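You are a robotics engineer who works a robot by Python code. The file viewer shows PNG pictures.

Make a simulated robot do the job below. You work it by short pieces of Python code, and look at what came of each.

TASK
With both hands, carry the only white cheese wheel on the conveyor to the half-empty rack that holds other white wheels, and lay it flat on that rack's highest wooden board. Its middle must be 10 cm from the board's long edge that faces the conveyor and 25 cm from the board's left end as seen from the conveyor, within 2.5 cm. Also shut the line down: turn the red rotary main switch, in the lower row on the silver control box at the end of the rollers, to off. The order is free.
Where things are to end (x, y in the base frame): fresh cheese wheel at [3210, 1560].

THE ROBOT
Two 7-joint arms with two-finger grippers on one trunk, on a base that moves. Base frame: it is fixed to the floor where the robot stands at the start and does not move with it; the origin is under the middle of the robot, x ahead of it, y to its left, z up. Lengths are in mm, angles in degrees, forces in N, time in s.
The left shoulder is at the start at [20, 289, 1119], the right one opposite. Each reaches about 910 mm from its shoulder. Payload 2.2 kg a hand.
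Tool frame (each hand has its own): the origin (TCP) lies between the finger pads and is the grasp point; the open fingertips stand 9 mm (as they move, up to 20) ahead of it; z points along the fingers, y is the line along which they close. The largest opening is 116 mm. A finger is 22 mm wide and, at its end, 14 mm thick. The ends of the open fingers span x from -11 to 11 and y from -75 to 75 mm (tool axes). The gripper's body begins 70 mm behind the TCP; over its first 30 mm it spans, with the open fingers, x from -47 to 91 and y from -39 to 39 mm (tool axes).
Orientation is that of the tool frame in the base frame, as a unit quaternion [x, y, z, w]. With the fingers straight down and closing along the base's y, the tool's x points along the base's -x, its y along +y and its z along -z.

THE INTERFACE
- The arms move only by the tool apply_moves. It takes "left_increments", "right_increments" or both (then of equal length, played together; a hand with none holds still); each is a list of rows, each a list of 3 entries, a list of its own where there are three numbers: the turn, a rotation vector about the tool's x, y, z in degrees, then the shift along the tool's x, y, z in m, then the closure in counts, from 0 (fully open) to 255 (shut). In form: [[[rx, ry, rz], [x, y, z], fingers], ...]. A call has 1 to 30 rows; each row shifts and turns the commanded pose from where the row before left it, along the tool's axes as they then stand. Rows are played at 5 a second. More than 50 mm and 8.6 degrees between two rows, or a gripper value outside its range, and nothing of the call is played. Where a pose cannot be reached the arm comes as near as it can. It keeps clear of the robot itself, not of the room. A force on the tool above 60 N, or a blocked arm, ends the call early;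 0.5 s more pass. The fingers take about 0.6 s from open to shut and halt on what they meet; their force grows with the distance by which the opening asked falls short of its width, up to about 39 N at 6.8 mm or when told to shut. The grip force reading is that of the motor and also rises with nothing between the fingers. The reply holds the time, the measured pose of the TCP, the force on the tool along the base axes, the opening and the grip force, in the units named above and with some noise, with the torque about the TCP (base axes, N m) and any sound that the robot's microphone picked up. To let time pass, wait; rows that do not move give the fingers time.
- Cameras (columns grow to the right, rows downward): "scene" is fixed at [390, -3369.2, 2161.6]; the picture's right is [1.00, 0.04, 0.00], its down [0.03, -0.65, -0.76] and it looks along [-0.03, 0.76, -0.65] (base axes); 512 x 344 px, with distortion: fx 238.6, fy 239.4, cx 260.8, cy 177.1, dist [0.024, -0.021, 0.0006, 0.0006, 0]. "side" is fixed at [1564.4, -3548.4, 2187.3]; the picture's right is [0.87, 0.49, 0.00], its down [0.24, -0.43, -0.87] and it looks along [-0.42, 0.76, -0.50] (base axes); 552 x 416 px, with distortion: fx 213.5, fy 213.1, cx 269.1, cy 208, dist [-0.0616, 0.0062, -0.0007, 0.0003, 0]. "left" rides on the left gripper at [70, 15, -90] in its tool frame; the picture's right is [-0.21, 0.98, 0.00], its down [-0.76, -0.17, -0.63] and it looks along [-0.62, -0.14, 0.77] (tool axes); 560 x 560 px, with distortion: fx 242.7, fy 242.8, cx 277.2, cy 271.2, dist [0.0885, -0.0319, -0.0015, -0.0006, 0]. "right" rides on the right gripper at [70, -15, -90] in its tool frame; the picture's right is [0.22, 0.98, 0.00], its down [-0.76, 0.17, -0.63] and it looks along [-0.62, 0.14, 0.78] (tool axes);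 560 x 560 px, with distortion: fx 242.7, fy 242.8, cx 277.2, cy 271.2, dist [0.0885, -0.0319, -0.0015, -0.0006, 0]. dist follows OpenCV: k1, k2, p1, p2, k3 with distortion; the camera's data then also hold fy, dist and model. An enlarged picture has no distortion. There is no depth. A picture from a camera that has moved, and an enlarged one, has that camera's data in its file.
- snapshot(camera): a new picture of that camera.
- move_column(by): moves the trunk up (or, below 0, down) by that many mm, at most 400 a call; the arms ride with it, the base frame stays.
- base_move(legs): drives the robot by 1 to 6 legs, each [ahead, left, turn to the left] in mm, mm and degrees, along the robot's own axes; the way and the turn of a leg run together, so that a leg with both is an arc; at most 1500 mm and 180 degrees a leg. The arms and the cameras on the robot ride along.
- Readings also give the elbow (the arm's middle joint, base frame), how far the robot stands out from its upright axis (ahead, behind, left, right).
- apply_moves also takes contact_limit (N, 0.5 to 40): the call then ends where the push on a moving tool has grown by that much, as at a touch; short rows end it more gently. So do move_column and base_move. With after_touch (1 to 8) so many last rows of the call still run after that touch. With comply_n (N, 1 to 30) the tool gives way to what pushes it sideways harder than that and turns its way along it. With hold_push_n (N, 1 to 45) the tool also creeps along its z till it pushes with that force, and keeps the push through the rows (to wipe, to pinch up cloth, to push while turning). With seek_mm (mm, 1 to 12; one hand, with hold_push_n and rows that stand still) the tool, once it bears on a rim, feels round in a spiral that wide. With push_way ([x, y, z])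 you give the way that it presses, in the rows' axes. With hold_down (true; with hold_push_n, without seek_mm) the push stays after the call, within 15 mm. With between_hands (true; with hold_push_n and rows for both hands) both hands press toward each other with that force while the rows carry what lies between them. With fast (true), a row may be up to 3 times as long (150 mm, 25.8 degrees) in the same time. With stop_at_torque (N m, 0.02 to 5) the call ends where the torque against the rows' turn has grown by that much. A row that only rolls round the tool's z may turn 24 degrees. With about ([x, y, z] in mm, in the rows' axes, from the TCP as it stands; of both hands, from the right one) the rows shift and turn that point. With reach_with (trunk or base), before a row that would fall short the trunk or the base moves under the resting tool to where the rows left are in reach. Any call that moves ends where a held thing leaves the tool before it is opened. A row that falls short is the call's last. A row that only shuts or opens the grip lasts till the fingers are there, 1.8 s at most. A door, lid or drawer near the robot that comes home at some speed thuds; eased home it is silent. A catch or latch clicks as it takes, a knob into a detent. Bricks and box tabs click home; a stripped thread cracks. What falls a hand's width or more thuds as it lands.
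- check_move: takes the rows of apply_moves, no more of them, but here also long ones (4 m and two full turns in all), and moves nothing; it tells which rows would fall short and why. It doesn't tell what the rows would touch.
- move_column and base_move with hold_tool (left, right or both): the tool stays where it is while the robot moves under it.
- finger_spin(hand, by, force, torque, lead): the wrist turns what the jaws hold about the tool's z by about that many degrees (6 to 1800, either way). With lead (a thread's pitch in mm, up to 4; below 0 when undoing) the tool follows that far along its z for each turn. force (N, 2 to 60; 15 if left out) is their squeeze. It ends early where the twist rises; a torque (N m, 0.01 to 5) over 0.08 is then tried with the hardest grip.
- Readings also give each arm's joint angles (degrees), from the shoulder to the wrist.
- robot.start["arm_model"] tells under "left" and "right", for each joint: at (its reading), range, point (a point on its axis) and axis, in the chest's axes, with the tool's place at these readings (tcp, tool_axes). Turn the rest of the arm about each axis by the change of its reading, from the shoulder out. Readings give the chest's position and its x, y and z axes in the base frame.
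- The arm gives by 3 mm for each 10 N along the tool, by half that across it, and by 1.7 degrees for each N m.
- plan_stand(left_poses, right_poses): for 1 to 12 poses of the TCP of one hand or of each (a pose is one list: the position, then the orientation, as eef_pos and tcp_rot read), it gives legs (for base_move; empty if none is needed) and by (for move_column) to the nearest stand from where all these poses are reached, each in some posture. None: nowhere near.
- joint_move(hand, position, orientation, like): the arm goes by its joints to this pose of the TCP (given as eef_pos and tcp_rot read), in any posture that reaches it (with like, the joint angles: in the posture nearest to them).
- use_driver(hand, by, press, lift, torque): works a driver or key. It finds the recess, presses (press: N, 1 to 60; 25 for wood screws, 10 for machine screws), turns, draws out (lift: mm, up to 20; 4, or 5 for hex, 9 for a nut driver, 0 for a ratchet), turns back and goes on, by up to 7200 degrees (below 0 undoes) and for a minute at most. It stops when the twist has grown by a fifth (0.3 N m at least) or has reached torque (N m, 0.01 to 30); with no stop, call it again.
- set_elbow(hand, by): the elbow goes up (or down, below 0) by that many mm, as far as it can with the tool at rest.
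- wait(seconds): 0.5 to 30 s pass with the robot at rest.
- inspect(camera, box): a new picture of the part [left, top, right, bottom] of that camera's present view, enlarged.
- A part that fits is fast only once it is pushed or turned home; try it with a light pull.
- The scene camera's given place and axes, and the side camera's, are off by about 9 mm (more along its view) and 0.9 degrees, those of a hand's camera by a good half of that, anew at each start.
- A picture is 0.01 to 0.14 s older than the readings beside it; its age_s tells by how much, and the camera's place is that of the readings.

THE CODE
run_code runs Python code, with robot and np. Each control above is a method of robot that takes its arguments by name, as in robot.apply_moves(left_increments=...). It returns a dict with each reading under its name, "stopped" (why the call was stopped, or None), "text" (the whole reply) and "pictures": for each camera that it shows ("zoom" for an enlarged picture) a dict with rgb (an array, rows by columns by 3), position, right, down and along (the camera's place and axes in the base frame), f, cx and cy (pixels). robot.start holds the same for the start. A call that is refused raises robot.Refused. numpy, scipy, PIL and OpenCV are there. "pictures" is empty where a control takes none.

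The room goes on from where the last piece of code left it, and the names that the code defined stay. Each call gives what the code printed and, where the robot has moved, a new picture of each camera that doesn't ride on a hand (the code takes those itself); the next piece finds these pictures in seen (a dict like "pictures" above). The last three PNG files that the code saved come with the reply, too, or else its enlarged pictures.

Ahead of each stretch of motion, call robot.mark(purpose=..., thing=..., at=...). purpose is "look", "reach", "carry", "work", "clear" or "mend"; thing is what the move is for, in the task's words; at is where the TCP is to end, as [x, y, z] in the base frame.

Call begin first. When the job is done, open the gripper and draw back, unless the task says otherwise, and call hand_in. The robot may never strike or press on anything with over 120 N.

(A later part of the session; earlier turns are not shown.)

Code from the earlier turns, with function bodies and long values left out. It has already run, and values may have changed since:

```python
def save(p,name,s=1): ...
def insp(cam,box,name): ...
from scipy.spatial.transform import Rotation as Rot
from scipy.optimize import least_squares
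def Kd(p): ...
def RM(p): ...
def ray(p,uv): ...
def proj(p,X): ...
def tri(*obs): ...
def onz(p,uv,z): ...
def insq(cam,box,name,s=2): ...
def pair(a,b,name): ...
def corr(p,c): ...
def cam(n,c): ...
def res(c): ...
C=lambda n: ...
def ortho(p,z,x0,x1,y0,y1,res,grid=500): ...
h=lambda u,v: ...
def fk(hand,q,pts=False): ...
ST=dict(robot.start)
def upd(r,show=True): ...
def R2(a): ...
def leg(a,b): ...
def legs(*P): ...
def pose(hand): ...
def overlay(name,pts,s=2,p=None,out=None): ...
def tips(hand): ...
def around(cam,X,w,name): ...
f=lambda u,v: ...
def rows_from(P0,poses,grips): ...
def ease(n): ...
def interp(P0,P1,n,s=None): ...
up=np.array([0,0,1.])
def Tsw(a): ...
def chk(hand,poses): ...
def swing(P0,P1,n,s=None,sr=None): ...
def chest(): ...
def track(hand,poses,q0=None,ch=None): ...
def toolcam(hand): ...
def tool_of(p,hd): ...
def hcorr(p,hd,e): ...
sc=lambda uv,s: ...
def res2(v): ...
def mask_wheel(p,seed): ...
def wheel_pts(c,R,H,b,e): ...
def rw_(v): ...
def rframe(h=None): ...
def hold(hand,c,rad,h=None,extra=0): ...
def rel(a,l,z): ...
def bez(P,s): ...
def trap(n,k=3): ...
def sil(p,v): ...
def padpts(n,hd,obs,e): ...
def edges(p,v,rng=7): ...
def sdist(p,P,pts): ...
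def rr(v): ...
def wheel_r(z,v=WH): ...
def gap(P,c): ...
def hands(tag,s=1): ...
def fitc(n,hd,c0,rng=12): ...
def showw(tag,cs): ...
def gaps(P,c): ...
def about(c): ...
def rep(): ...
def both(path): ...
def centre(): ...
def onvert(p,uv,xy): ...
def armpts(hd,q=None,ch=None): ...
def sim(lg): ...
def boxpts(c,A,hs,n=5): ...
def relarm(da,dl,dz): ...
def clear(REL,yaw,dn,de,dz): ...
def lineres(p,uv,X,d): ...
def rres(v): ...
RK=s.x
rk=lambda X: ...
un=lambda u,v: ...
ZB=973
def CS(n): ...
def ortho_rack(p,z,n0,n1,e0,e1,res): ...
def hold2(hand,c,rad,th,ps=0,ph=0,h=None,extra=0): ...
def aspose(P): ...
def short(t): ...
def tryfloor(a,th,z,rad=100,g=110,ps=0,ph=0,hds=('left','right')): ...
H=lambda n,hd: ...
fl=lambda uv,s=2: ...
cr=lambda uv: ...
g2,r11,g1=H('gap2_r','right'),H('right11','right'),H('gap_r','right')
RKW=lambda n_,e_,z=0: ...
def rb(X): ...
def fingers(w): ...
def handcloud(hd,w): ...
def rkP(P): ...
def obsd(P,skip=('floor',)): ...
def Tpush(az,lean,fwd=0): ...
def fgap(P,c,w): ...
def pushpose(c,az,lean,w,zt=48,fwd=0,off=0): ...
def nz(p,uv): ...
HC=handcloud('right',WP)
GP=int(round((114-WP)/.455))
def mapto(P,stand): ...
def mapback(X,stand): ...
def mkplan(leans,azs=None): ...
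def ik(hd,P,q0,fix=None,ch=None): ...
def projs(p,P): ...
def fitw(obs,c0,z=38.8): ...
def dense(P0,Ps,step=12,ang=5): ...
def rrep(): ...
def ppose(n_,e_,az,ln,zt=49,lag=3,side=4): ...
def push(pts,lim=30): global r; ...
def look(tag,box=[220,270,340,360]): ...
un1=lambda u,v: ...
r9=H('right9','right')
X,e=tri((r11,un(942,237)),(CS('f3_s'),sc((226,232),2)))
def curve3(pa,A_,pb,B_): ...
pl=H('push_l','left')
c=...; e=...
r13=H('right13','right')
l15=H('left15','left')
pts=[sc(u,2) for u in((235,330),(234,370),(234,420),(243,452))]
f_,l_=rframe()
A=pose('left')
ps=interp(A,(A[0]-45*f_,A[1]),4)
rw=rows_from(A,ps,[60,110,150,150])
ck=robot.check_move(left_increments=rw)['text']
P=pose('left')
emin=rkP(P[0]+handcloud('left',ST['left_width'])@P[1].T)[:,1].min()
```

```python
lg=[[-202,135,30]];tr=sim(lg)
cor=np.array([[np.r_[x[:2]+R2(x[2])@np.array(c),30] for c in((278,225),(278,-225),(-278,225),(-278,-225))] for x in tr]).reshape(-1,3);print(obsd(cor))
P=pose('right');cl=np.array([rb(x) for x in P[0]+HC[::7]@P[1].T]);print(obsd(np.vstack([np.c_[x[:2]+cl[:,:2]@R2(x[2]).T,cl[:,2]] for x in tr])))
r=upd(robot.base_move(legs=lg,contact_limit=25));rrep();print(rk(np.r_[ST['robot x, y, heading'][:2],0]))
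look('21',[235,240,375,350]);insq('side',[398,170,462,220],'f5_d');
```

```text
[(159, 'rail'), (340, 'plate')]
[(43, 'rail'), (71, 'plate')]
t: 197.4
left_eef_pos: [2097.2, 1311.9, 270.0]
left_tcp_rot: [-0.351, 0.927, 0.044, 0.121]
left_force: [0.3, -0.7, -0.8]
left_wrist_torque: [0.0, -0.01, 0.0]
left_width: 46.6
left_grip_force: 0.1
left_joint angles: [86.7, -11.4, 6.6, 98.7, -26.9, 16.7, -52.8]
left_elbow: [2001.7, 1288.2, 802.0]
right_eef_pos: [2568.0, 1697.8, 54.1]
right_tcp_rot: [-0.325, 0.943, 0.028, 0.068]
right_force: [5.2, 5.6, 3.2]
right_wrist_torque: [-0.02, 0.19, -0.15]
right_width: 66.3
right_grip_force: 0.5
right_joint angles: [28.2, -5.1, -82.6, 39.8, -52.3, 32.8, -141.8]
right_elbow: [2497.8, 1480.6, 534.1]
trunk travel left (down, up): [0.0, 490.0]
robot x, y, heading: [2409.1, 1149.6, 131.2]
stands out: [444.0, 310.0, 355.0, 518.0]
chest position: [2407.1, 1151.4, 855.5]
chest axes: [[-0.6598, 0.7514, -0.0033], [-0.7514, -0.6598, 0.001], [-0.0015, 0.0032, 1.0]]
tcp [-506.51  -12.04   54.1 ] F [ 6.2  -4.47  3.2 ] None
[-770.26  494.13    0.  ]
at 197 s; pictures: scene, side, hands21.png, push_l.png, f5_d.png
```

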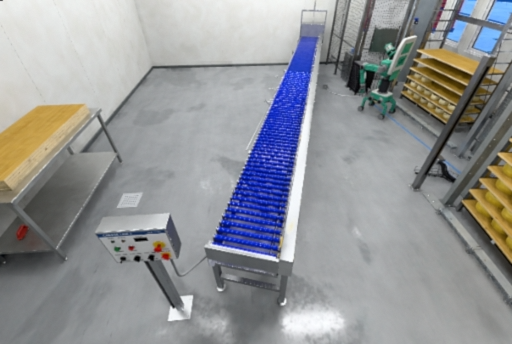

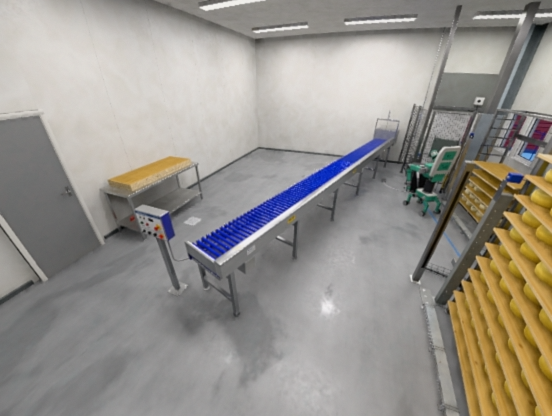

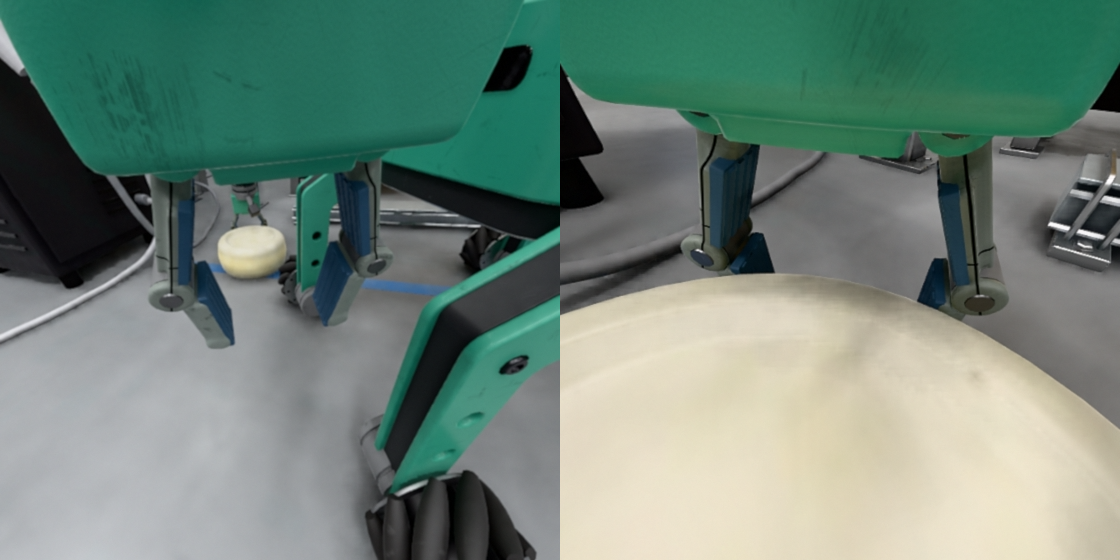

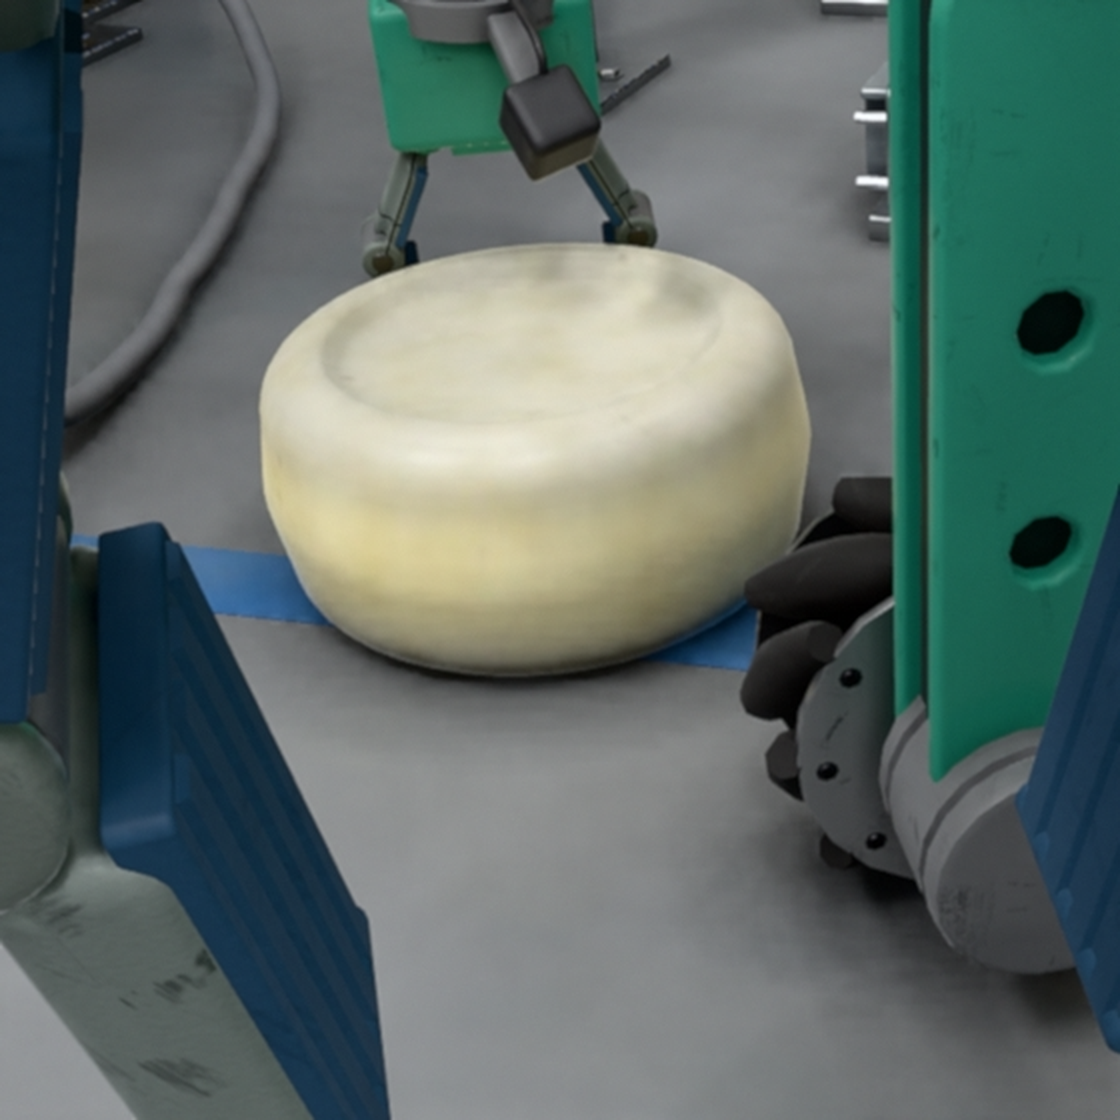

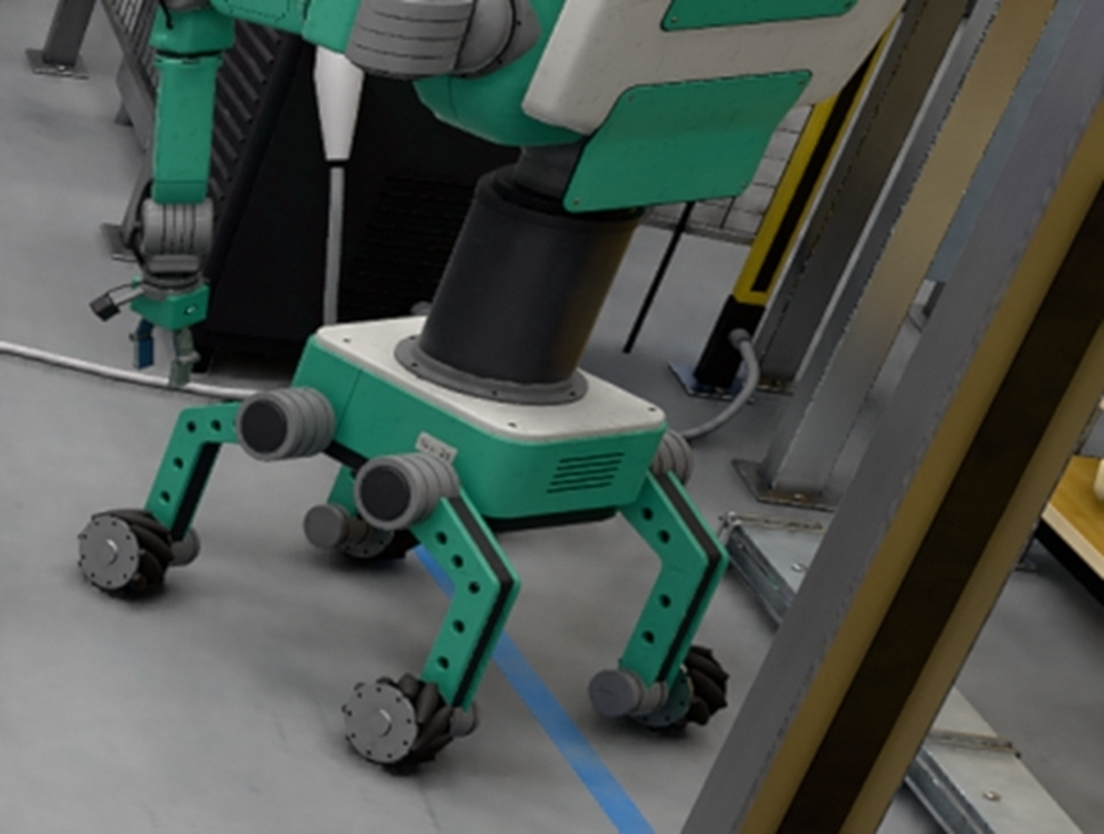

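```python
pl=H('push_l','left');r21=H('right21','right')
oa=(pl,[fl(u) for u in((260,410),(285,340),(400,270),(560,243),(700,262),(780,320),(811,430),(795,540),(660,650),(520,677),(380,655),(290,560))])
ob=(r21,[un1(*u) for u in((561,309),(660,284),(775,273),(860,283),(980,325),(1060,375),(1119,429))])
for o in([oa],[ob],[oa,ob]):
    cF,e=fitw(o,RKW(-590,30));print(rk(cF),e)
def FCH(z,pitch=.008): return np.array([2+pitch*(z-500),0,z]),Rot.from_rotvec([0,pitch,0]).as_matrix()
def hold3(hd,c,rad,th,ps,extra=0): return hold2(hd,np.array(c,float),rad,th,ps,h=0,extra=extra)
KNEE=np.vstack([np.array([[x,y,z] for y in(132,148,164) for x,z in list(zip(np.linspace(240,243,20),np.linspace(250,60,20)))+list(zip(np.linspace(240,140,12),np.linspace(250,315,12)))]),np.array([[222+52*np.cos(a),y,52+52*np.sin(a)] for y in(170,195,220) for a in np.linspace(0,3.14,12)])])
def armcloud(hd,q,ch,w):
    A=armpts(hd,q,ch);X,T=fk(hd,q);A['hand']=ch[0]+(X+handcloud(hd,w)[:-130]@T.T)@ch[1].T;return A
from scipy.spatial import cKDTree
for th,ps_,a in((15,10,332),(20,10,332),(24,10,330),(24,12,335)):
    w=95;zt=43;c=np.array([a,0,38.8])
    rad=least_squares(lambda v:fgap(hold3('left',[a,0,zt],v[0],th,ps_),c,w)[0][0],[90.],diff_step=1e-3).x[0]
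    P=hold3('left',[a,0,zt],rad-4,th,ps_);ch=FCH(855.5,.004);q,e=ik('left',P,[36,0,35,28,-30,-14,-60],fix=2,ch=ch)
    A=armcloud('left',q,ch,w);kn={k:round(cKDTree(KNEE).query(v)[0].min()) for k,v in A.items()}
    print(th,ps_,a,'rad',round(rad,1),'contact z',[round(x[1][2]+38.8) for x in fgap(P,c,w)],'q',q.round(),round(e,1),kn)
    for ap,yaw in((700,5),(708,7)):
        ch=FCH(1245);P=hold3('left',[ap,0,ZB+zt],rad-4,th,ps_);q,e=ik('left',P,[105,0,38,38,-20,-60,-60],fix=2,ch=ch)
        A=armpts('left',q,ch);RL={k:v-[ap,0,ZB+39] for k,v in A.items()}
        print('    place',ap,yaw,q.round(),'rail',round((ap-274)*np.cos(np.radians(yaw))-225*np.sin(np.radians(yaw))-377),[min(v for v in clear(RL,yaw,*d).values()) for d in((0,6,0),(-10,-8,-4),(0,15,10),(0,30,25))])
```

```text
[-585.43   32.07   38.8 ] [ 0.4  0.8  2.2  2.3  1.3 -0.2  1.1  0.1  0.9  1.5  1.3 -0.2]
[-588.43   32.42   38.8 ] [ 1.7  0.3 -1.1 -1.3  0.7  1.  -0. ]
[-586.96   32.62   38.8 ] [ 0.   1.   2.7  2.9  1.9  0.1  1.  -0.2  0.   0.6  0.4 -0.8  1.7  0.1 -1.7 -2.2 -0.3  0.1 -1. ]
15 10 332 rad 89.6 contact z [32, 32] q [ 37.  -5.  35.  28. -60. -11. -47.] 0.0 {'fore': 31, 'wrist': 20, 'cam': 42, 'body': 27, 'hand': 27}
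    place 700 5 [105.   0.  38.  46. -26. -60. -58.] rail 28 [(14, 'ledge2'), (8, 'ledge1'), (18, 'ledge1'), (30, 'ledge1')]
    place 708 7 [104.  -1.  38.  41. -26. -62. -59.] rail 26 [(17, 'ledge1'), (8, 'ledge1'), (19, 'ledge1'), (30, 'ledge1')]
20 10 332 rad 90.6 contact z [33, 33] q [ 36.  -3.  35.  28. -23.  -8. -84.] 0.0 {'fore': 32, 'wrist': 32, 'cam': 37, 'body': 25, 'hand': 25}
    place 700 5 [106.   3.  38.  49. -22. -56. -61.] rail 28 [(9, 'ledge2'), (9, 'ledge1'), (7, 'ledge2'), (23, 'ledge2')]
    place 708 7 [104.   2.  38.  45. -21. -58. -62.] rail 26 [(16, 'ledge1'), (10, 'ledge1'), (14, 'ledge2'), (24, 'ledge1')]
24 10 330 rad 91.3 contact z [34, 34] q [  35.   -2.   35.   28.   12.   -9. -119.] 0.0 {'fore': 23, 'wrist': 16, 'cam': 31, 'body': 22, 'hand': 22}
    place 700 5 [106.   5.  38.  51. -18. -53. -64.] rail 28 [(13, 'ledge2'), (17, 'ledge1'), (7, 'ledge2'), (8, 'ledge2')]
    place 708 7 [105.   4.  38.  47. -18. -55. -65.] rail 26 [(16, 'ledge1'), (17, 'ledge1'), (14, 'ledge2'), (15, 'ledge2')]
24 12 335 rad 91.3 contact z [34, 34] q [  35.   -2.   35.   28.   15.   -8. -120.] 0.0 {'fore': 21, 'wrist': 13, 'cam': 29, 'body': 22, 'hand': 22}
    place 700 5 [107.   5.  38.  54. -19. -51. -61.] rail 28 [(14, 'ledge2'), (17, 'ledge1'), (8, 'ledge2'), (10, 'ledge2')]
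    place 708 7 [106.   4.  38.  50. -19. -53. -62.] rail 26 [(17, 'ledge1'), (17, 'ledge1'), (15, 'ledge2'), (18, 'ledge2')]
at 197 s; pictures: none, as the robot has not moved
```

```python
TH2,PS2,W2,A2,ZT=18,10,95,332,43;G2=int(round((114-W2)/.455));RAD2=90.2
f_,l_=rframe();A=pose('right');rw=rows_from(A,[(A[0]-8*l_+2*up,A[1]),(A[0]-16*l_+10*up,A[1])],[GP]*2)
r=upd(robot.apply_moves(right_increments=rw),False);rrep()
r=upd(robot.move_column(by=260),False);rrep()
PG={hd:hold2(hd,rel(A2,0,ZT+260),RAD2,TH2,PS2,extra=16) for hd in('left','right')};QG={};cp,cR=chest()
for hd in PG:
    QG[hd],e=ik(hd,PG[hd],[33,0,55,28,-55,-15,-70],fix=2);print(hd,QG[hd].round(),e,'from',ST[hd+'_joint angles'])
    q0=np.array(ST[hd+'_joint angles'])
    for k in np.linspace(0,1,6):
        X,T=fk(hd,q0+(QG[hd]-q0)*k);cl=cp+(X+handcloud(hd,66)@T.T)@cR.T;cb=np.array([rb(x) for x in cl[::5]]);cb[:,1]=np.abs(cb[:,1])
        print('   ',rb(cp+cR@X).round(),'knee',round(cKDTree(KNEE).query(cb)[0].min()),'emin',rkP(cl)[:,1].min().round())
```

```text
tcp [-489.35  -19.3    65.7 ] F [ 0.82 -0.04 -0.2 ] None
tcp [-491.76  -19.99  324.3 ] F [ 0.63  0.43 -0.4 ] None
left [ 34.   2.  55.  31. -75. -12. -52.] 0.00011023484337737513 from [86.6, -11.5, 6.5, 98.8, -27.0, 16.8, -52.7]
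    [325. 126. 532.] knee 242 emin 225.0
    [315.  39. 492.] knee 221 emin 189.0
    [319. -15. 459.] knee 211 emin 157.0
    [333. -26. 419.] knee 182 emin 140.0
    [339.  14. 366.] knee 161 emin 156.0
    [316. 105. 303.] knee 54 emin 224.0
right [ 34.   2.  55.  32. -78. -12. -49.] 0.00012144641419498947 from [28.9, -5.2, -82.1, 43.4, -49.4, 35.2, -146.3]
    [ 305. -498.  328.] knee 273 emin -69.0
    [ 221. -448.  282.] knee 217 emin 26.0
    [ 176. -359.  253.] knee 142 emin 86.0
    [ 181. -255.  248.] knee 43 emin 100.0
    [ 233. -164.  265.] knee 11 emin 102.0
    [ 316. -105.  303.] knee 53 emin 92.0
at 203 s; pictures: scene, side
```

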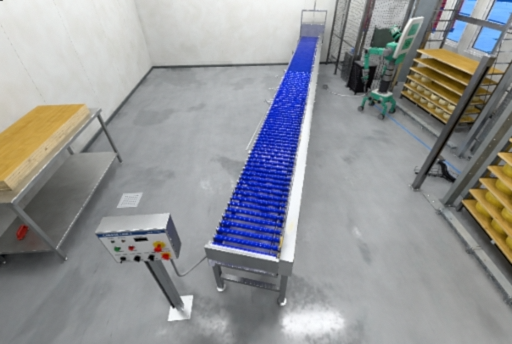

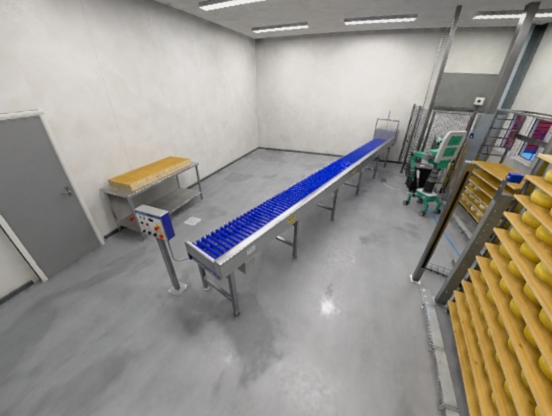

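```python
PV={hd:hold2(hd,rel(460,0,ZT+260+90),RAD2,TH2,PS2,extra=22) for hd in('left','right')};QV={};ok=True
for hd in PV:
    QV[hd],e=ik(hd,PV[hd],[48,0,48,32,-45,-22,-65],fix=2);print(hd,QV[hd].round(),round(e,2))
    q0=np.array(ST[hd+'_joint angles']);dm=[]
    for k in np.linspace(0,1,11):
        X,T=fk(hd,q0+(QV[hd]-q0)*k);cl=cp+(X+handcloud(hd,66)@T.T)@cR.T;cb=np.array([rb(x) for x in cl[::5]]);cb[:,1]=np.abs(cb[:,1]);dm.append(round(cKDTree(KNEE).query(cb)[0].min()))
    print(dm);ok&=min(dm)>55
assert ok
for hd in('left','right'):
    r=upd(robot.joint_move(hand=hd,position=PV[hd][0].tolist(),orientation=Rot.from_matrix(PV[hd][1]).as_quat().tolist(),like=QV[hd].round(1).tolist()),hd=='right')
print(rb(pose('left')[0]),rb(pose('right')[0]))
```

```text
left [ 51.   4.  48.  39. -58. -20. -57.] 0.0
[242, 235, 234, 238, 244, 247, 246, 240, 229, 216, 201]
right [ 51.   5.  48.  40. -59. -20. -56.] 0.0
[273, 265, 257, 235, 198, 155, 121, 117, 92, 131, 200]
t: 209.9
left_eef_pos: [2033.1, 1411.7, 392.6]
left_tcp_rot: [-0.427, 0.891, 0.067, 0.14]
left_force: [0.1, -0.6, -0.4]
left_wrist_torque: [0.0, -0.01, -0.02]
left_width: 46.6
left_grip_force: 0.0
left_joint angles: [52.1, 4.3, 45.8, 41.3, -58.6, -18.5, -54.5]
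left_elbow: [1991.5, 1175.9, 874.9]
right_eef_pos: [2199.9, 1557.9, 392.5]
right_tcp_rot: [0.951, 0.268, -0.151, 0.044]
right_force: [0.4, 0.7, -0.8]
right_wrist_torque: [-0.02, 0.02, 0.03]
right_width: 66.3
right_grip_force: 0.1
right_joint angles: [52.5, 4.7, 45.3, 42.1, -57.8, -18.1, -54.9]
right_elbow: [2436.5, 1566.5, 877.0]
trunk travel left (down, up): [-260.0, 230.0]
robot x, y, heading: [2409.0, 1149.7, 131.2]
stands out: [498.0, 309.0, 376.0, 379.0]
chest position: [2406.6, 1152.0, 1114.4]
chest axes: [[-0.6596, 0.7516, -0.0042], [-0.7516, -0.6596, 0.0], [-0.0027, 0.0032, 1.0]]
[444.73 110.26 392.6 ] [ 444.87 -111.55  392.5 ]
at 210 s; pictures: scene, side
```

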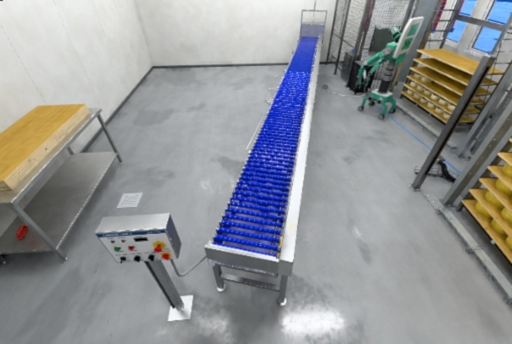

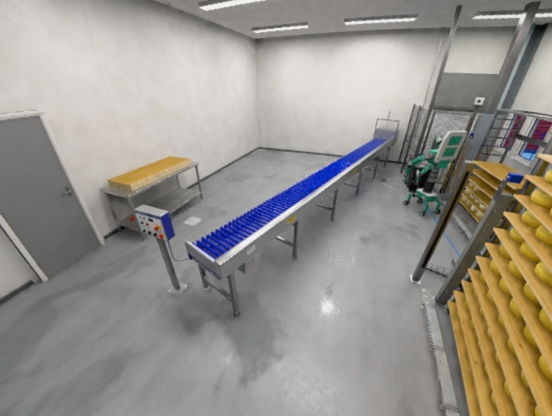

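```python
pth={hd:[hold2(hd,rel(*p_),RAD2,TH2,PS2,extra=ex) for p_,ex in(((445,0,380),21),((415,0,355),20),((380,0,330),18),((350,0,312),17),((A2,0,ZT+260),16))] for hd in PG}
fut={hd:[hold2(hd,rel(*p_),RAD2,TH2,PS2,extra=-12) for p_ in((A2,0,303),(400,0,350),(465,0,425),(475,0,520),(475,0,620),(475,0,720),(475,0,820),(490,0,916),(600,0,916),(705,0,916),(705,0,880))] for hd in PG}
ck=robot.check_move(**{hd+'_increments':rows_from(pose(hd),pth[hd]+fut[hd],[G2]*16) for hd in PG})['text'];print(ck)
print(track('left',pth['left']+fut['left']).round())
yawP=62;hP=RK[3]+yawP;fP,lP=rframe(hP);sP=cF-A2*fP
cur=ST['robot x, y, heading']
lg=legs((cur[0],cur[1],hP+4),(sP[0],sP[1],hP));tr=sim(lg);print(lg)
tyre=[(x,s_*y) for x in(170,225,278) for y in(108,165,225) for s_ in(-1,1) if not(x==278 and y==108)]+[(252,108),(252,-108)]
cor=np.array([[np.r_[x[:2]+R2(x[2])@np.array(c),30] for c in tyre+[(-278,225),(-278,-225)]] for x in tr]).reshape(-1,3)
a,b=obsd(cor)[0][0],np.linalg.norm(cor[:,:2]-cF[:2],axis=1).min()-92;print(a,b,rk(sP))
assert ck.startswith('every') and a>40 and b>25
r=upd(robot.apply_moves(**{hd+'_increments':rows_from(pose(hd),pth[hd],[G2]*5) for hd in PG}),False);print(r['stopped'])
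r=upd(robot.base_move(legs=lg));print(rb(pose('left')[0]),rb(pose('right')[0]),rb(cF))
hands('22',1.25)
```

```text
every row is in reach
[[ 50.   4.  46.  40. -59. -18. -56.   0.]
 [ 46.   3.  46.  37. -59. -15. -56.   0.]
 [ 42.   2.  45.  35. -60. -13. -56.   0.]
 [ 38.   1.  44.  33. -60. -10. -55.   0.]
 [ 37.   0.  42.  33. -61.  -8. -54.   0.]
 [ 35.  -3.  43.  28. -60. -10. -55.   0.]
 [ 45.  -1.  42.  36. -60. -14. -50.   0.]
 [ 59.   2.  39.  49. -61. -17. -42.   0.]
 [ 78.   1.  28.  72. -68. -10. -21.   0.]
 [ 95.   1.  25.  89. -69.  -7. -10.   0.]
 [108.   5.  29. 101. -67. -13. -10.   0.]
 [118.  12.  37. 108. -62. -23. -14.   0.]
 [125.  19.  45. 107. -54. -37. -20.   0.]
 [113.  16.  52.  81. -49. -50. -35.   0.]
 [101.   4.  57.  42. -44. -66. -53.   0.]
 [ 98.   4.  57.  42. -44. -64. -54.   0.]]
[[0.0, 0.0, -53.84], [163.3, 49.0, -4.0]]
136 42.40583263219344 [-742.82  325.76   38.8 ]
None
t: 215.6
left_eef_pos: [2396.4, 1651.2, 302.7]
left_tcp_rot: [0.06, 0.985, -0.011, 0.159]
left_force: [-0.8, -0.7, 0.2]
left_wrist_torque: [0.0, -0.01, -0.03]
left_width: 95.7
left_grip_force: 0.1
left_joint angles: [37.2, 0.4, 41.2, 33.7, -58.6, -7.6, -54.8]
left_elbow: [2207.7, 1610.4, 810.2]
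right_eef_pos: [2595.0, 1591.5, 304.5]
right_tcp_rot: [0.96, -0.231, -0.151, -0.038]
right_force: [0.1, -0.5, 0.8]
right_wrist_torque: [-0.02, 0.0, 0.01]
right_width: 95.1
right_grip_force: 0.1
right_joint angles: [38.2, -0.1, 37.4, 34.8, -58.3, -6.1, -51.0]
right_elbow: [2725.5, 1456.8, 812.8]
trunk travel left (down, up): [-260.0, 230.0]
robot x, y, heading: [2405.9, 1317.9, 73.3]
stands out: [383.0, 299.0, 359.0, 357.0]
chest position: [2404.1, 1321.7, 1115.8]
chest axes: [[0.2884, 0.9575, -0.0029], [-0.9575, 0.2884, 0.0], [0.0008, 0.0028, 1.0]]
[316.51 104.88 302.7 ] [ 316.4 -102.5  304.5] [333.21   3.89  38.8 ]
at 216 s; pictures: scene, side, hands22.png
```

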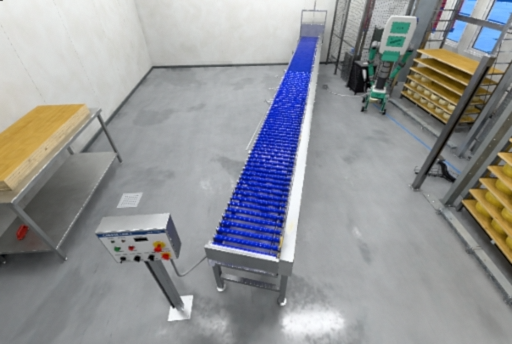

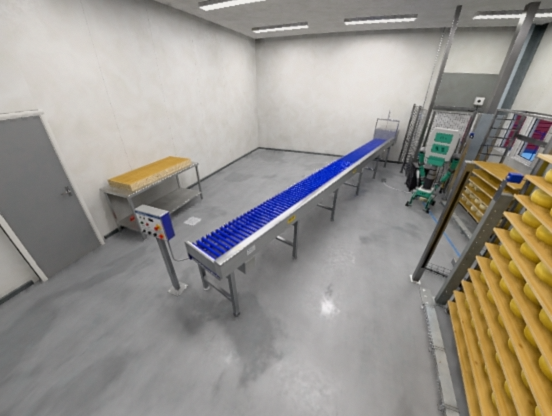

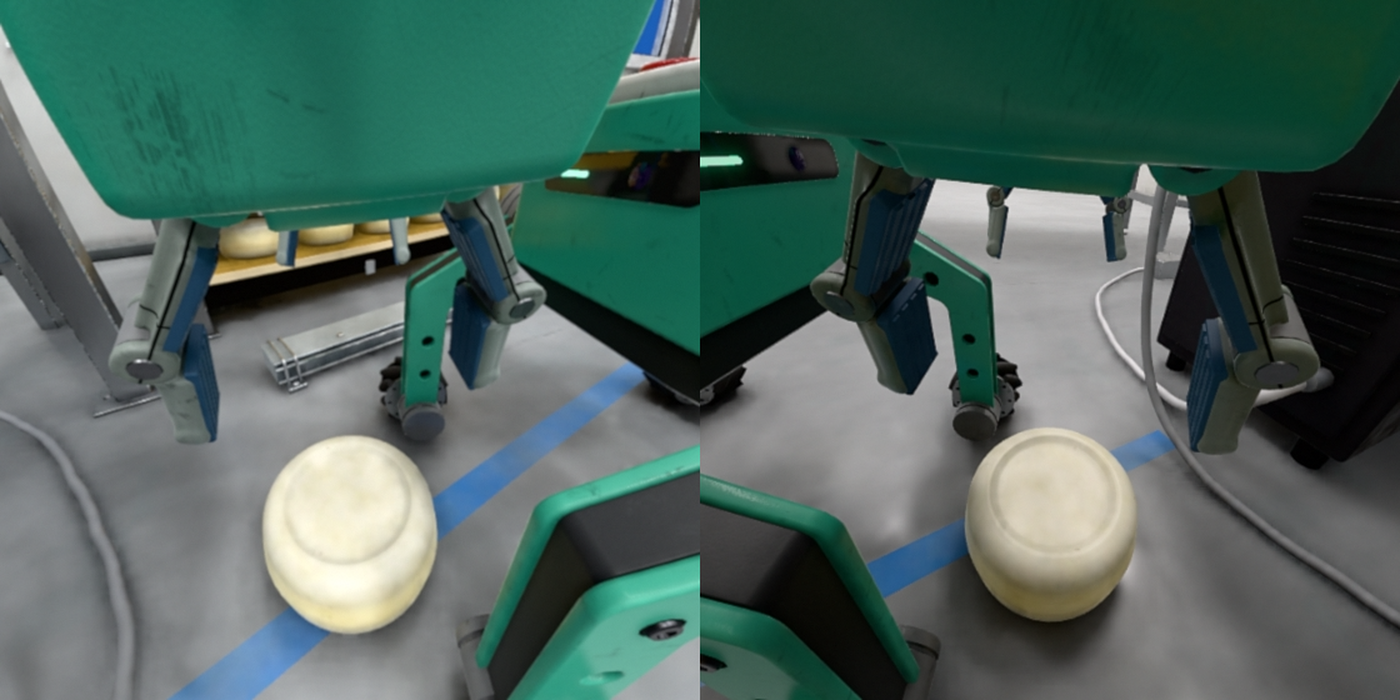

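```python
l22,r22=H('left22','left'),H('right22','right')
oa=(l22,[un(*u) for u in((350,434),(295,458),(263,530),(290,605),(348,634),(410,603),(438,530),(410,460))])
ob=(r22,[un(*u) for u in((1050,427),(995,451),(965,520),(992,594),(1047,622),(1110,592),(1138,525),(1112,455))])
for o in([oa],[ob],[oa,ob]):
    c,e=fitw(o,cF);print(rb(c),e)
cF=c
for nme,a,b in(('Lknee in',(583,590),(984,281)),('Lknee out',(545,503),(990,276)),('Rknee in',(412,287),(803,605)),('Rknee out',(406,280),(836,520))):
    X,e=tri((l22,un(*a)),(r22,un(*b)));print(nme,rb(X),e)
KT=cKDTree(KNEE)
for hd in PG:
    A=armcloud(hd,ST[hd+'_joint angles'],chest(),95);P=np.array([rb(x) for x in np.vstack(list(A.values()))[::3]]);P[:,1]=np.abs(P[:,1])
    print(hd,'knee',[round(KT.query(P-[0,0,dz])[0].min()) for dz in range(0,261,26)],'wheel',[round(g_,1) for g_,_ in fgap((pose(hd)[0]-260*up,pose(hd)[1]),cF,95)])
```

```text
[327.53   8.72  38.8 ] [ 1.7 -0.8  0.7  0.3  0.3 -0.8  1.6 -1. ]
[332.8    9.92  38.8 ] [ 0.9 -2.9  0.5 -0.1 -0.1 -1.5  0.2 -1.1]
[330.13   9.24  38.8 ] [ 2.2 -2.  -2.  -1.8 -0.4  0.4  4.   1.2  1.2 -4.4 -2.3 -2.2 -0.7 -0.3  2.6  1. ]
Lknee in [238.13 158.76 241.47] [1.2, 1.2]
Lknee out [246.43 137.92 256.88] [2.7, 2.7]
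Rknee in [ 238.09 -147.54  239.81] [5.4, 5.4]
Rknee out [ 246.17 -130.21  256.51] [2.0, 2.0]
left knee [54, 40, 35, 22, 22, 21, 21, 21, 21, 20, 17] wheel [np.float64(3.8), np.float64(6.7)]
right knee [56, 42, 37, 24, 24, 24, 24, 23, 23, 20, 14] wheel [np.float64(22.1), np.float64(15.8)]
at 216 s; pictures: none, as the robot has not moved
```

```python
f_,l_=rframe()
def shift2(dL,dR,n=2):
    return {hd+'_increments':[[[0,0,0],(pose(hd)[1].T@d/1000/n).round(6).tolist(),G2]]*n for hd,d in(('left',dL),('right',dR))}
rw=shift2(8*l_-1*f_,8*l_-1*f_-1*up);ck=robot.check_move(**rw)['text'];print(ck);assert ck.startswith('every')
r=upd(robot.apply_moves(**rw),False);print(rb(pose('left')[0]),rb(pose('right')[0]))
r=upd(robot.move_column(by=-170),False)
r=upd(robot.move_column(by=-90,contact_limit=6));print(rb(pose('left')[0]),rb(pose('right')[0]))
hands('23',1.25)
cc={hd:cF for hd in PG};showw('23',cc)
for hd in PG: print([round(g_,1) for g_,_ in fgap(pose(hd),cF,95)])
```

```text
every row is in reach
[316.23 113.46 303.7 ] [315.47 -94.53 301.8 ]
t: 225.9
left_eef_pos: [2388.9, 1652.6, 43.2]
left_tcp_rot: [0.06, 0.986, -0.011, 0.158]
left_force: [1.0, 1.7, -0.5]
left_wrist_torque: [-0.03, 0.04, 0.06]
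left_width: 95.7
left_grip_force: 0.1
left_joint angles: [37.1, 1.4, 42.0, 34.2, -58.2, -7.5, -56.4]
left_elbow: [2199.7, 1608.7, 553.3]
right_eef_pos: [2587.0, 1591.8, 42.6]
right_tcp_rot: [0.96, -0.232, -0.15, -0.037]
right_force: [1.1, -0.1, 0.0]
right_wrist_torque: [0.02, 0.0, 0.0]
right_width: 95.1
right_grip_force: 0.0
right_joint angles: [36.9, -1.0, 39.5, 32.3, -57.9, -7.5, -53.3]
right_elbow: [2716.6, 1449.5, 552.6]
trunk travel left (down, up): [0.0, 490.0]
robot x, y, heading: [2405.8, 1317.8, 73.3]
stands out: [382.0, 299.0, 360.0, 357.0]
chest position: [2402.5, 1319.9, 856.2]
chest axes: [[0.2884, 0.9575, -0.0031], [-0.9575, 0.2884, -0.0001], [0.0008, 0.003, 1.0]]
[315.82 112.4   43.2 ] [314.51 -94.82  42.6 ]
[np.float64(10.1), np.float64(13.3)]
[np.float64(14.4), np.float64(10.9)]
at 226 s; pictures: scene, side, hands23.png, ww23.png
```

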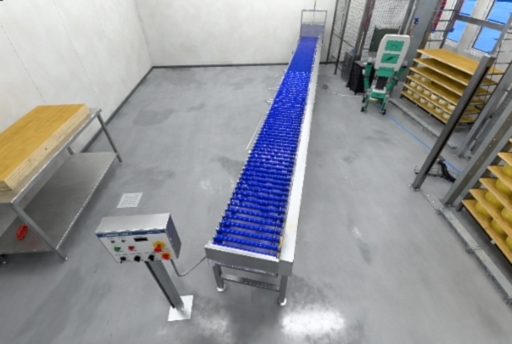

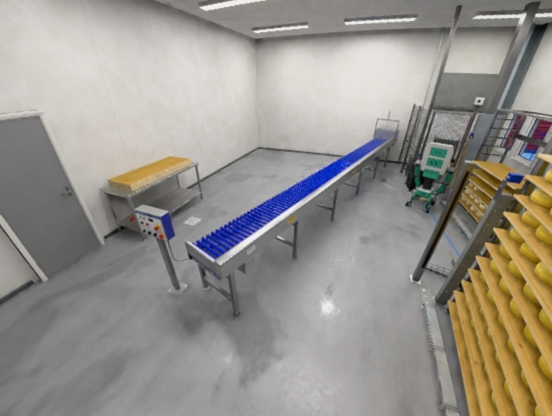

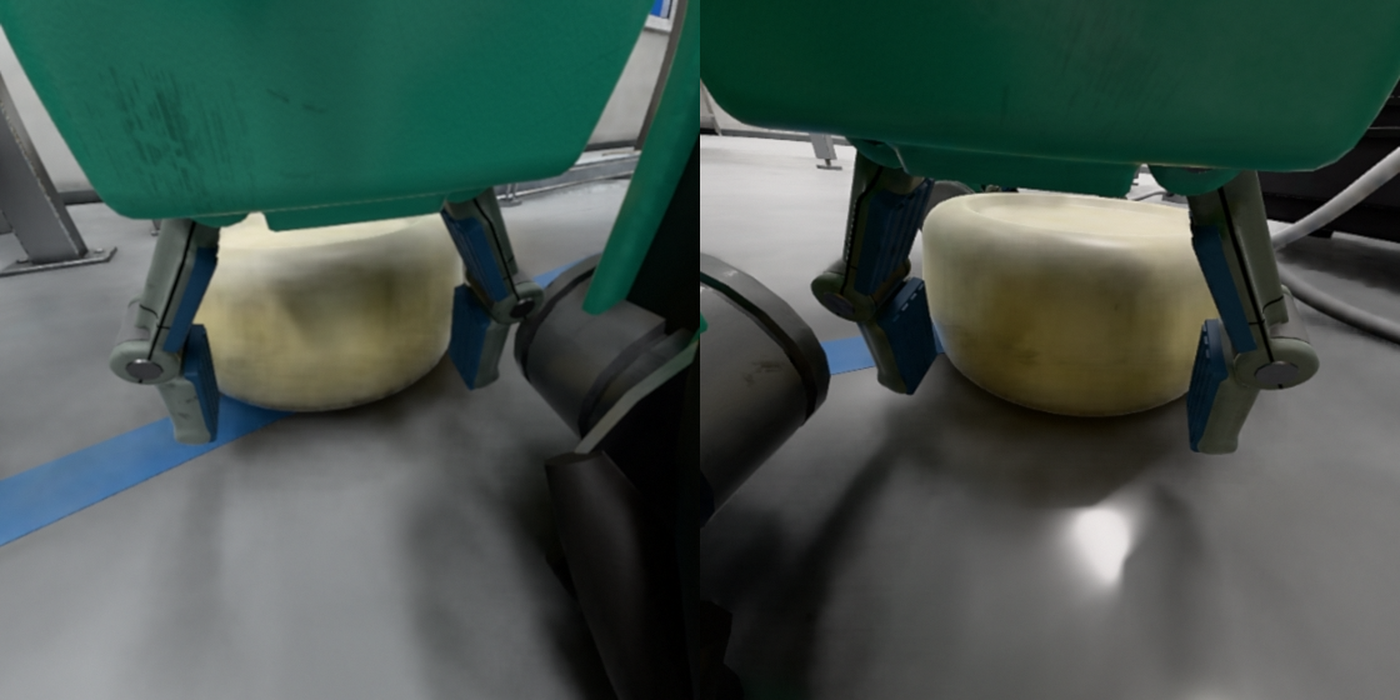

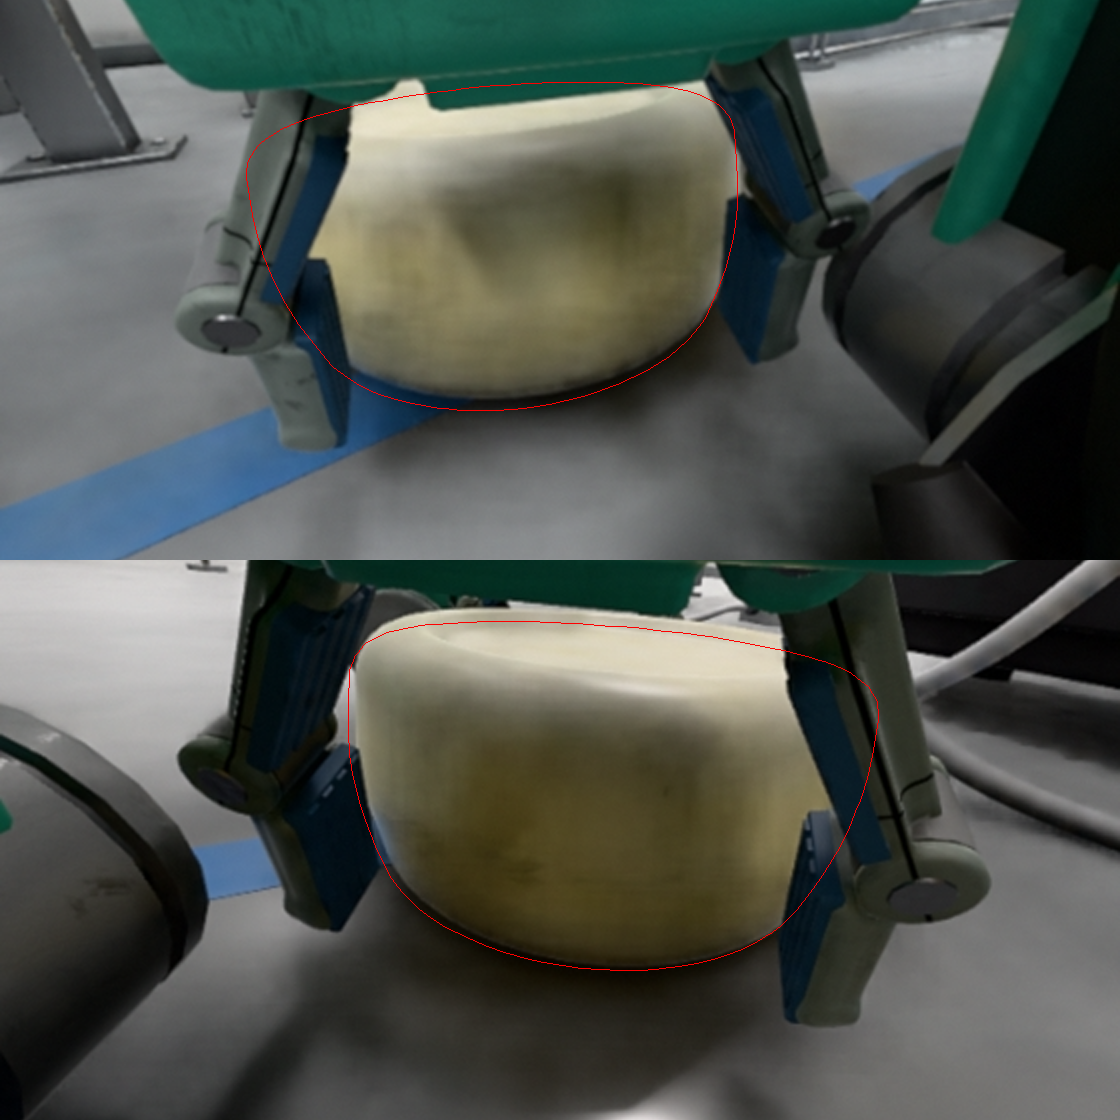

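```python
print(robot.check_move(**shift2(-30*l_,30*l_))['text'])
z0=[[[0,0,0],[0,0,0],G2]]
r=upd(robot.apply_moves(left_increments=z0*11,right_increments=z0*11,hold_push_n=36,between_hands=True,about=about(cF)));rep()
hands('24',1.25)
```

```text
every row is in reach
t: 228.6
left_eef_pos: [2405.6, 1648.6, 40.4]
left_tcp_rot: [0.061, 0.988, -0.01, 0.143]
left_force: [-34.9, 8.6, 2.7]
left_mean force: [-20.83, 3.95, 4.24]
left_wrist_torque: [-0.17, 0.29, -0.22]
left_width: 98.3
left_grip_force: 16.7
left_joint angles: [35.4, -2.8, 40.9, 27.9, -57.7, -10.8, -55.2]
left_elbow: [2221.7, 1593.5, 550.4]
right_eef_pos: [2569.7, 1599.3, 38.9]
right_tcp_rot: [0.962, -0.231, -0.14, -0.033]
right_force: [32.8, -12.4, 3.7]
right_mean force: [20.21, -10.47, 4.34]
right_wrist_torque: [-0.5, -0.05, 0.4]
right_width: 98.9
right_grip_force: 17.6
right_joint angles: [33.5, -5.0, 42.5, 23.7, -56.9, -11.9, -57.0]
right_elbow: [2686.5, 1442.6, 541.8]
left joints allow a turn about the tool's z of: [120.0, -300.0]
right joints allow a turn about the tool's z of: [260.0, -120.0]
trunk travel left (down, up): [0.0, 490.0]
robot x, y, heading: [2405.9, 1317.9, 73.3]
stands out: [386.0, 299.0, 355.0, 352.0]
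chest position: [2402.5, 1320.2, 856.1]
chest axes: [[0.2884, 0.9575, -0.0034], [-0.9575, 0.2884, -0.0002], [0.0008, 0.0033, 1.0]]
FL [-1.79 35.9   2.7 ] FR [ -2.45 -34.98   3.7 ] sum [-4.24  0.92  6.4 ] | L-R [  0.06 171.35   1.5 ] mid [2487.65 1623.95   39.65] mid rel [316.63   9.64  39.65]
at 229 s; pictures: scene, side, hands24.png
```

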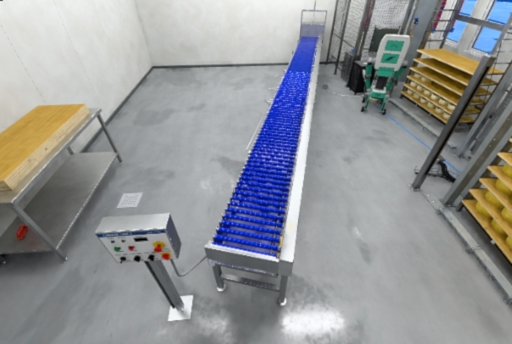

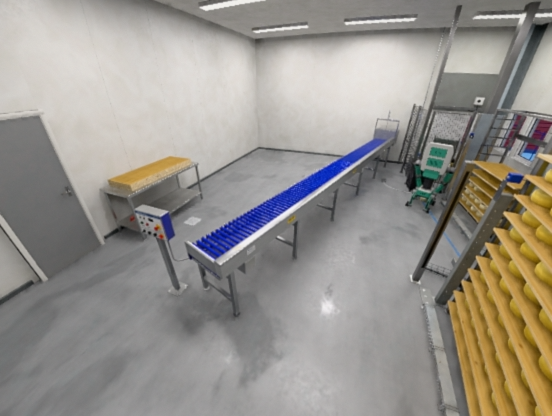

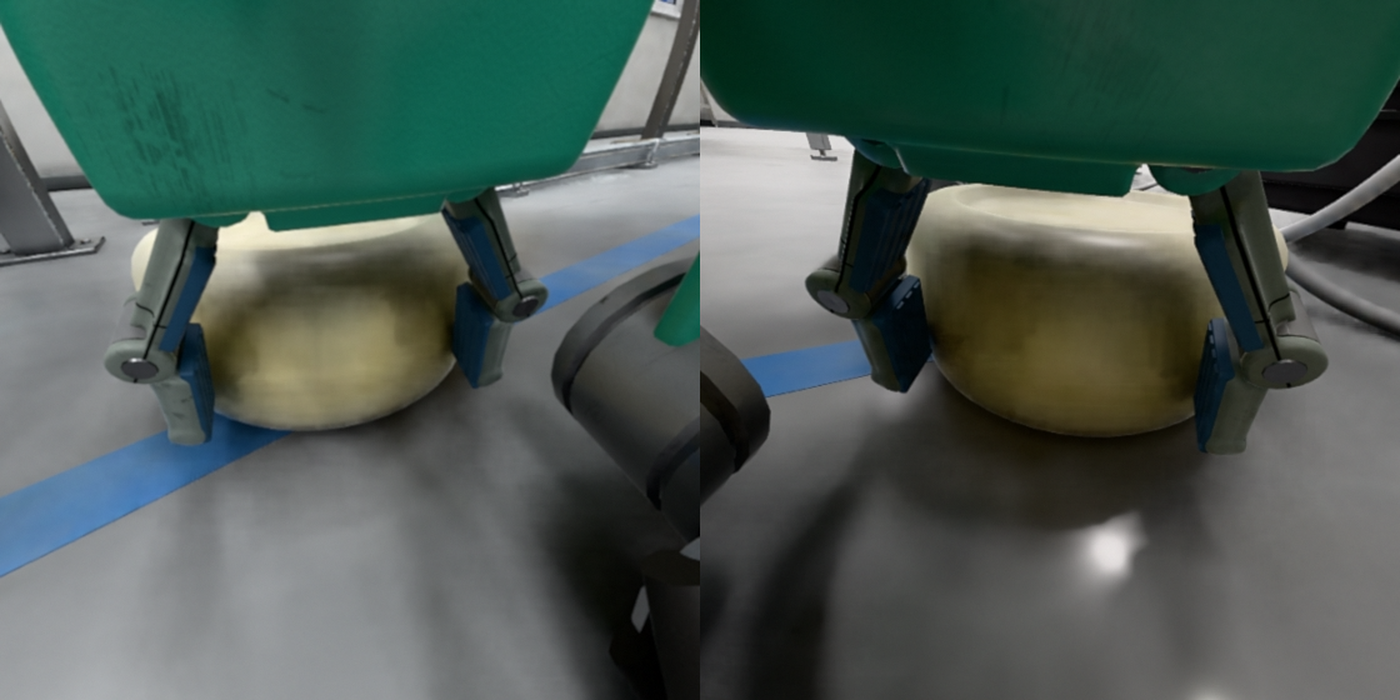

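```python
def both2(path):
    path=np.array(path,float);d=np.diff(np.vstack([np.zeros(3),path]),axis=0)
    return {hd+'_increments':[[[0,0,0],(hold2(hd,cF,RAD2,TH2,PS2)[1].T@k/1000).round(6).tolist(),G2] for k in d] for hd in('left','right')}
def centre(): return (pose('left')[0]+pose('right')[0])/2+15*rframe()[0]
def tilt():
    B=np.array([*rframe(),up]);print('rot',{hd:(B@np.degrees(Rot.from_matrix(pose(hd)[1]@hold2(hd,cF,RAD2,TH2,PS2)[1].T).as_rotvec())).round(1) for hd in PG},ST['left_joint angles'],ST['right_joint angles'],ST['left_width'],ST['right_width'],'t',ST['t'],r['stopped'],[l for l in r['text'].split('\n') if 'heard' in l or 'short' in l])
def carry(path,F=36):
    global r
    rw=both2(path);ck=robot.check_move(**rw)['text'];assert ck.startswith('every'),ck
    r=upd(robot.apply_moves(**rw,hold_push_n=F,between_hands=True,about=about(centre())),False);rep();tilt()
f_,l_=rframe()
carry([k*(35*up+12*f_) for k in trap(7,2)])
hands('25',1.25)
```

```text
FL [  1.2   36.38 -11.6 ] FR [  0.52 -36.18 -10.8 ] sum [  1.71   0.2  -22.4 ] | L-R [  0.45 169.37   1.  ] mid [2491.25 1633.95   72.5 ] mid rel [327.37   9.    72.5 ]
rot {'left': array([ 2. ,  0.8, -0.2]), 'right': array([-2.1,  0.6, -0.1])} [48.6, -6.6, 16.3, 45.5, -53.0, -0.6, -33.4] [47.9, -8.7, 14.6, 43.8, -53.3, -1.0, -30.5] 98.3 98.9 t 230.5 None []
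at 230 s; pictures: scene, side, hands25.png
```

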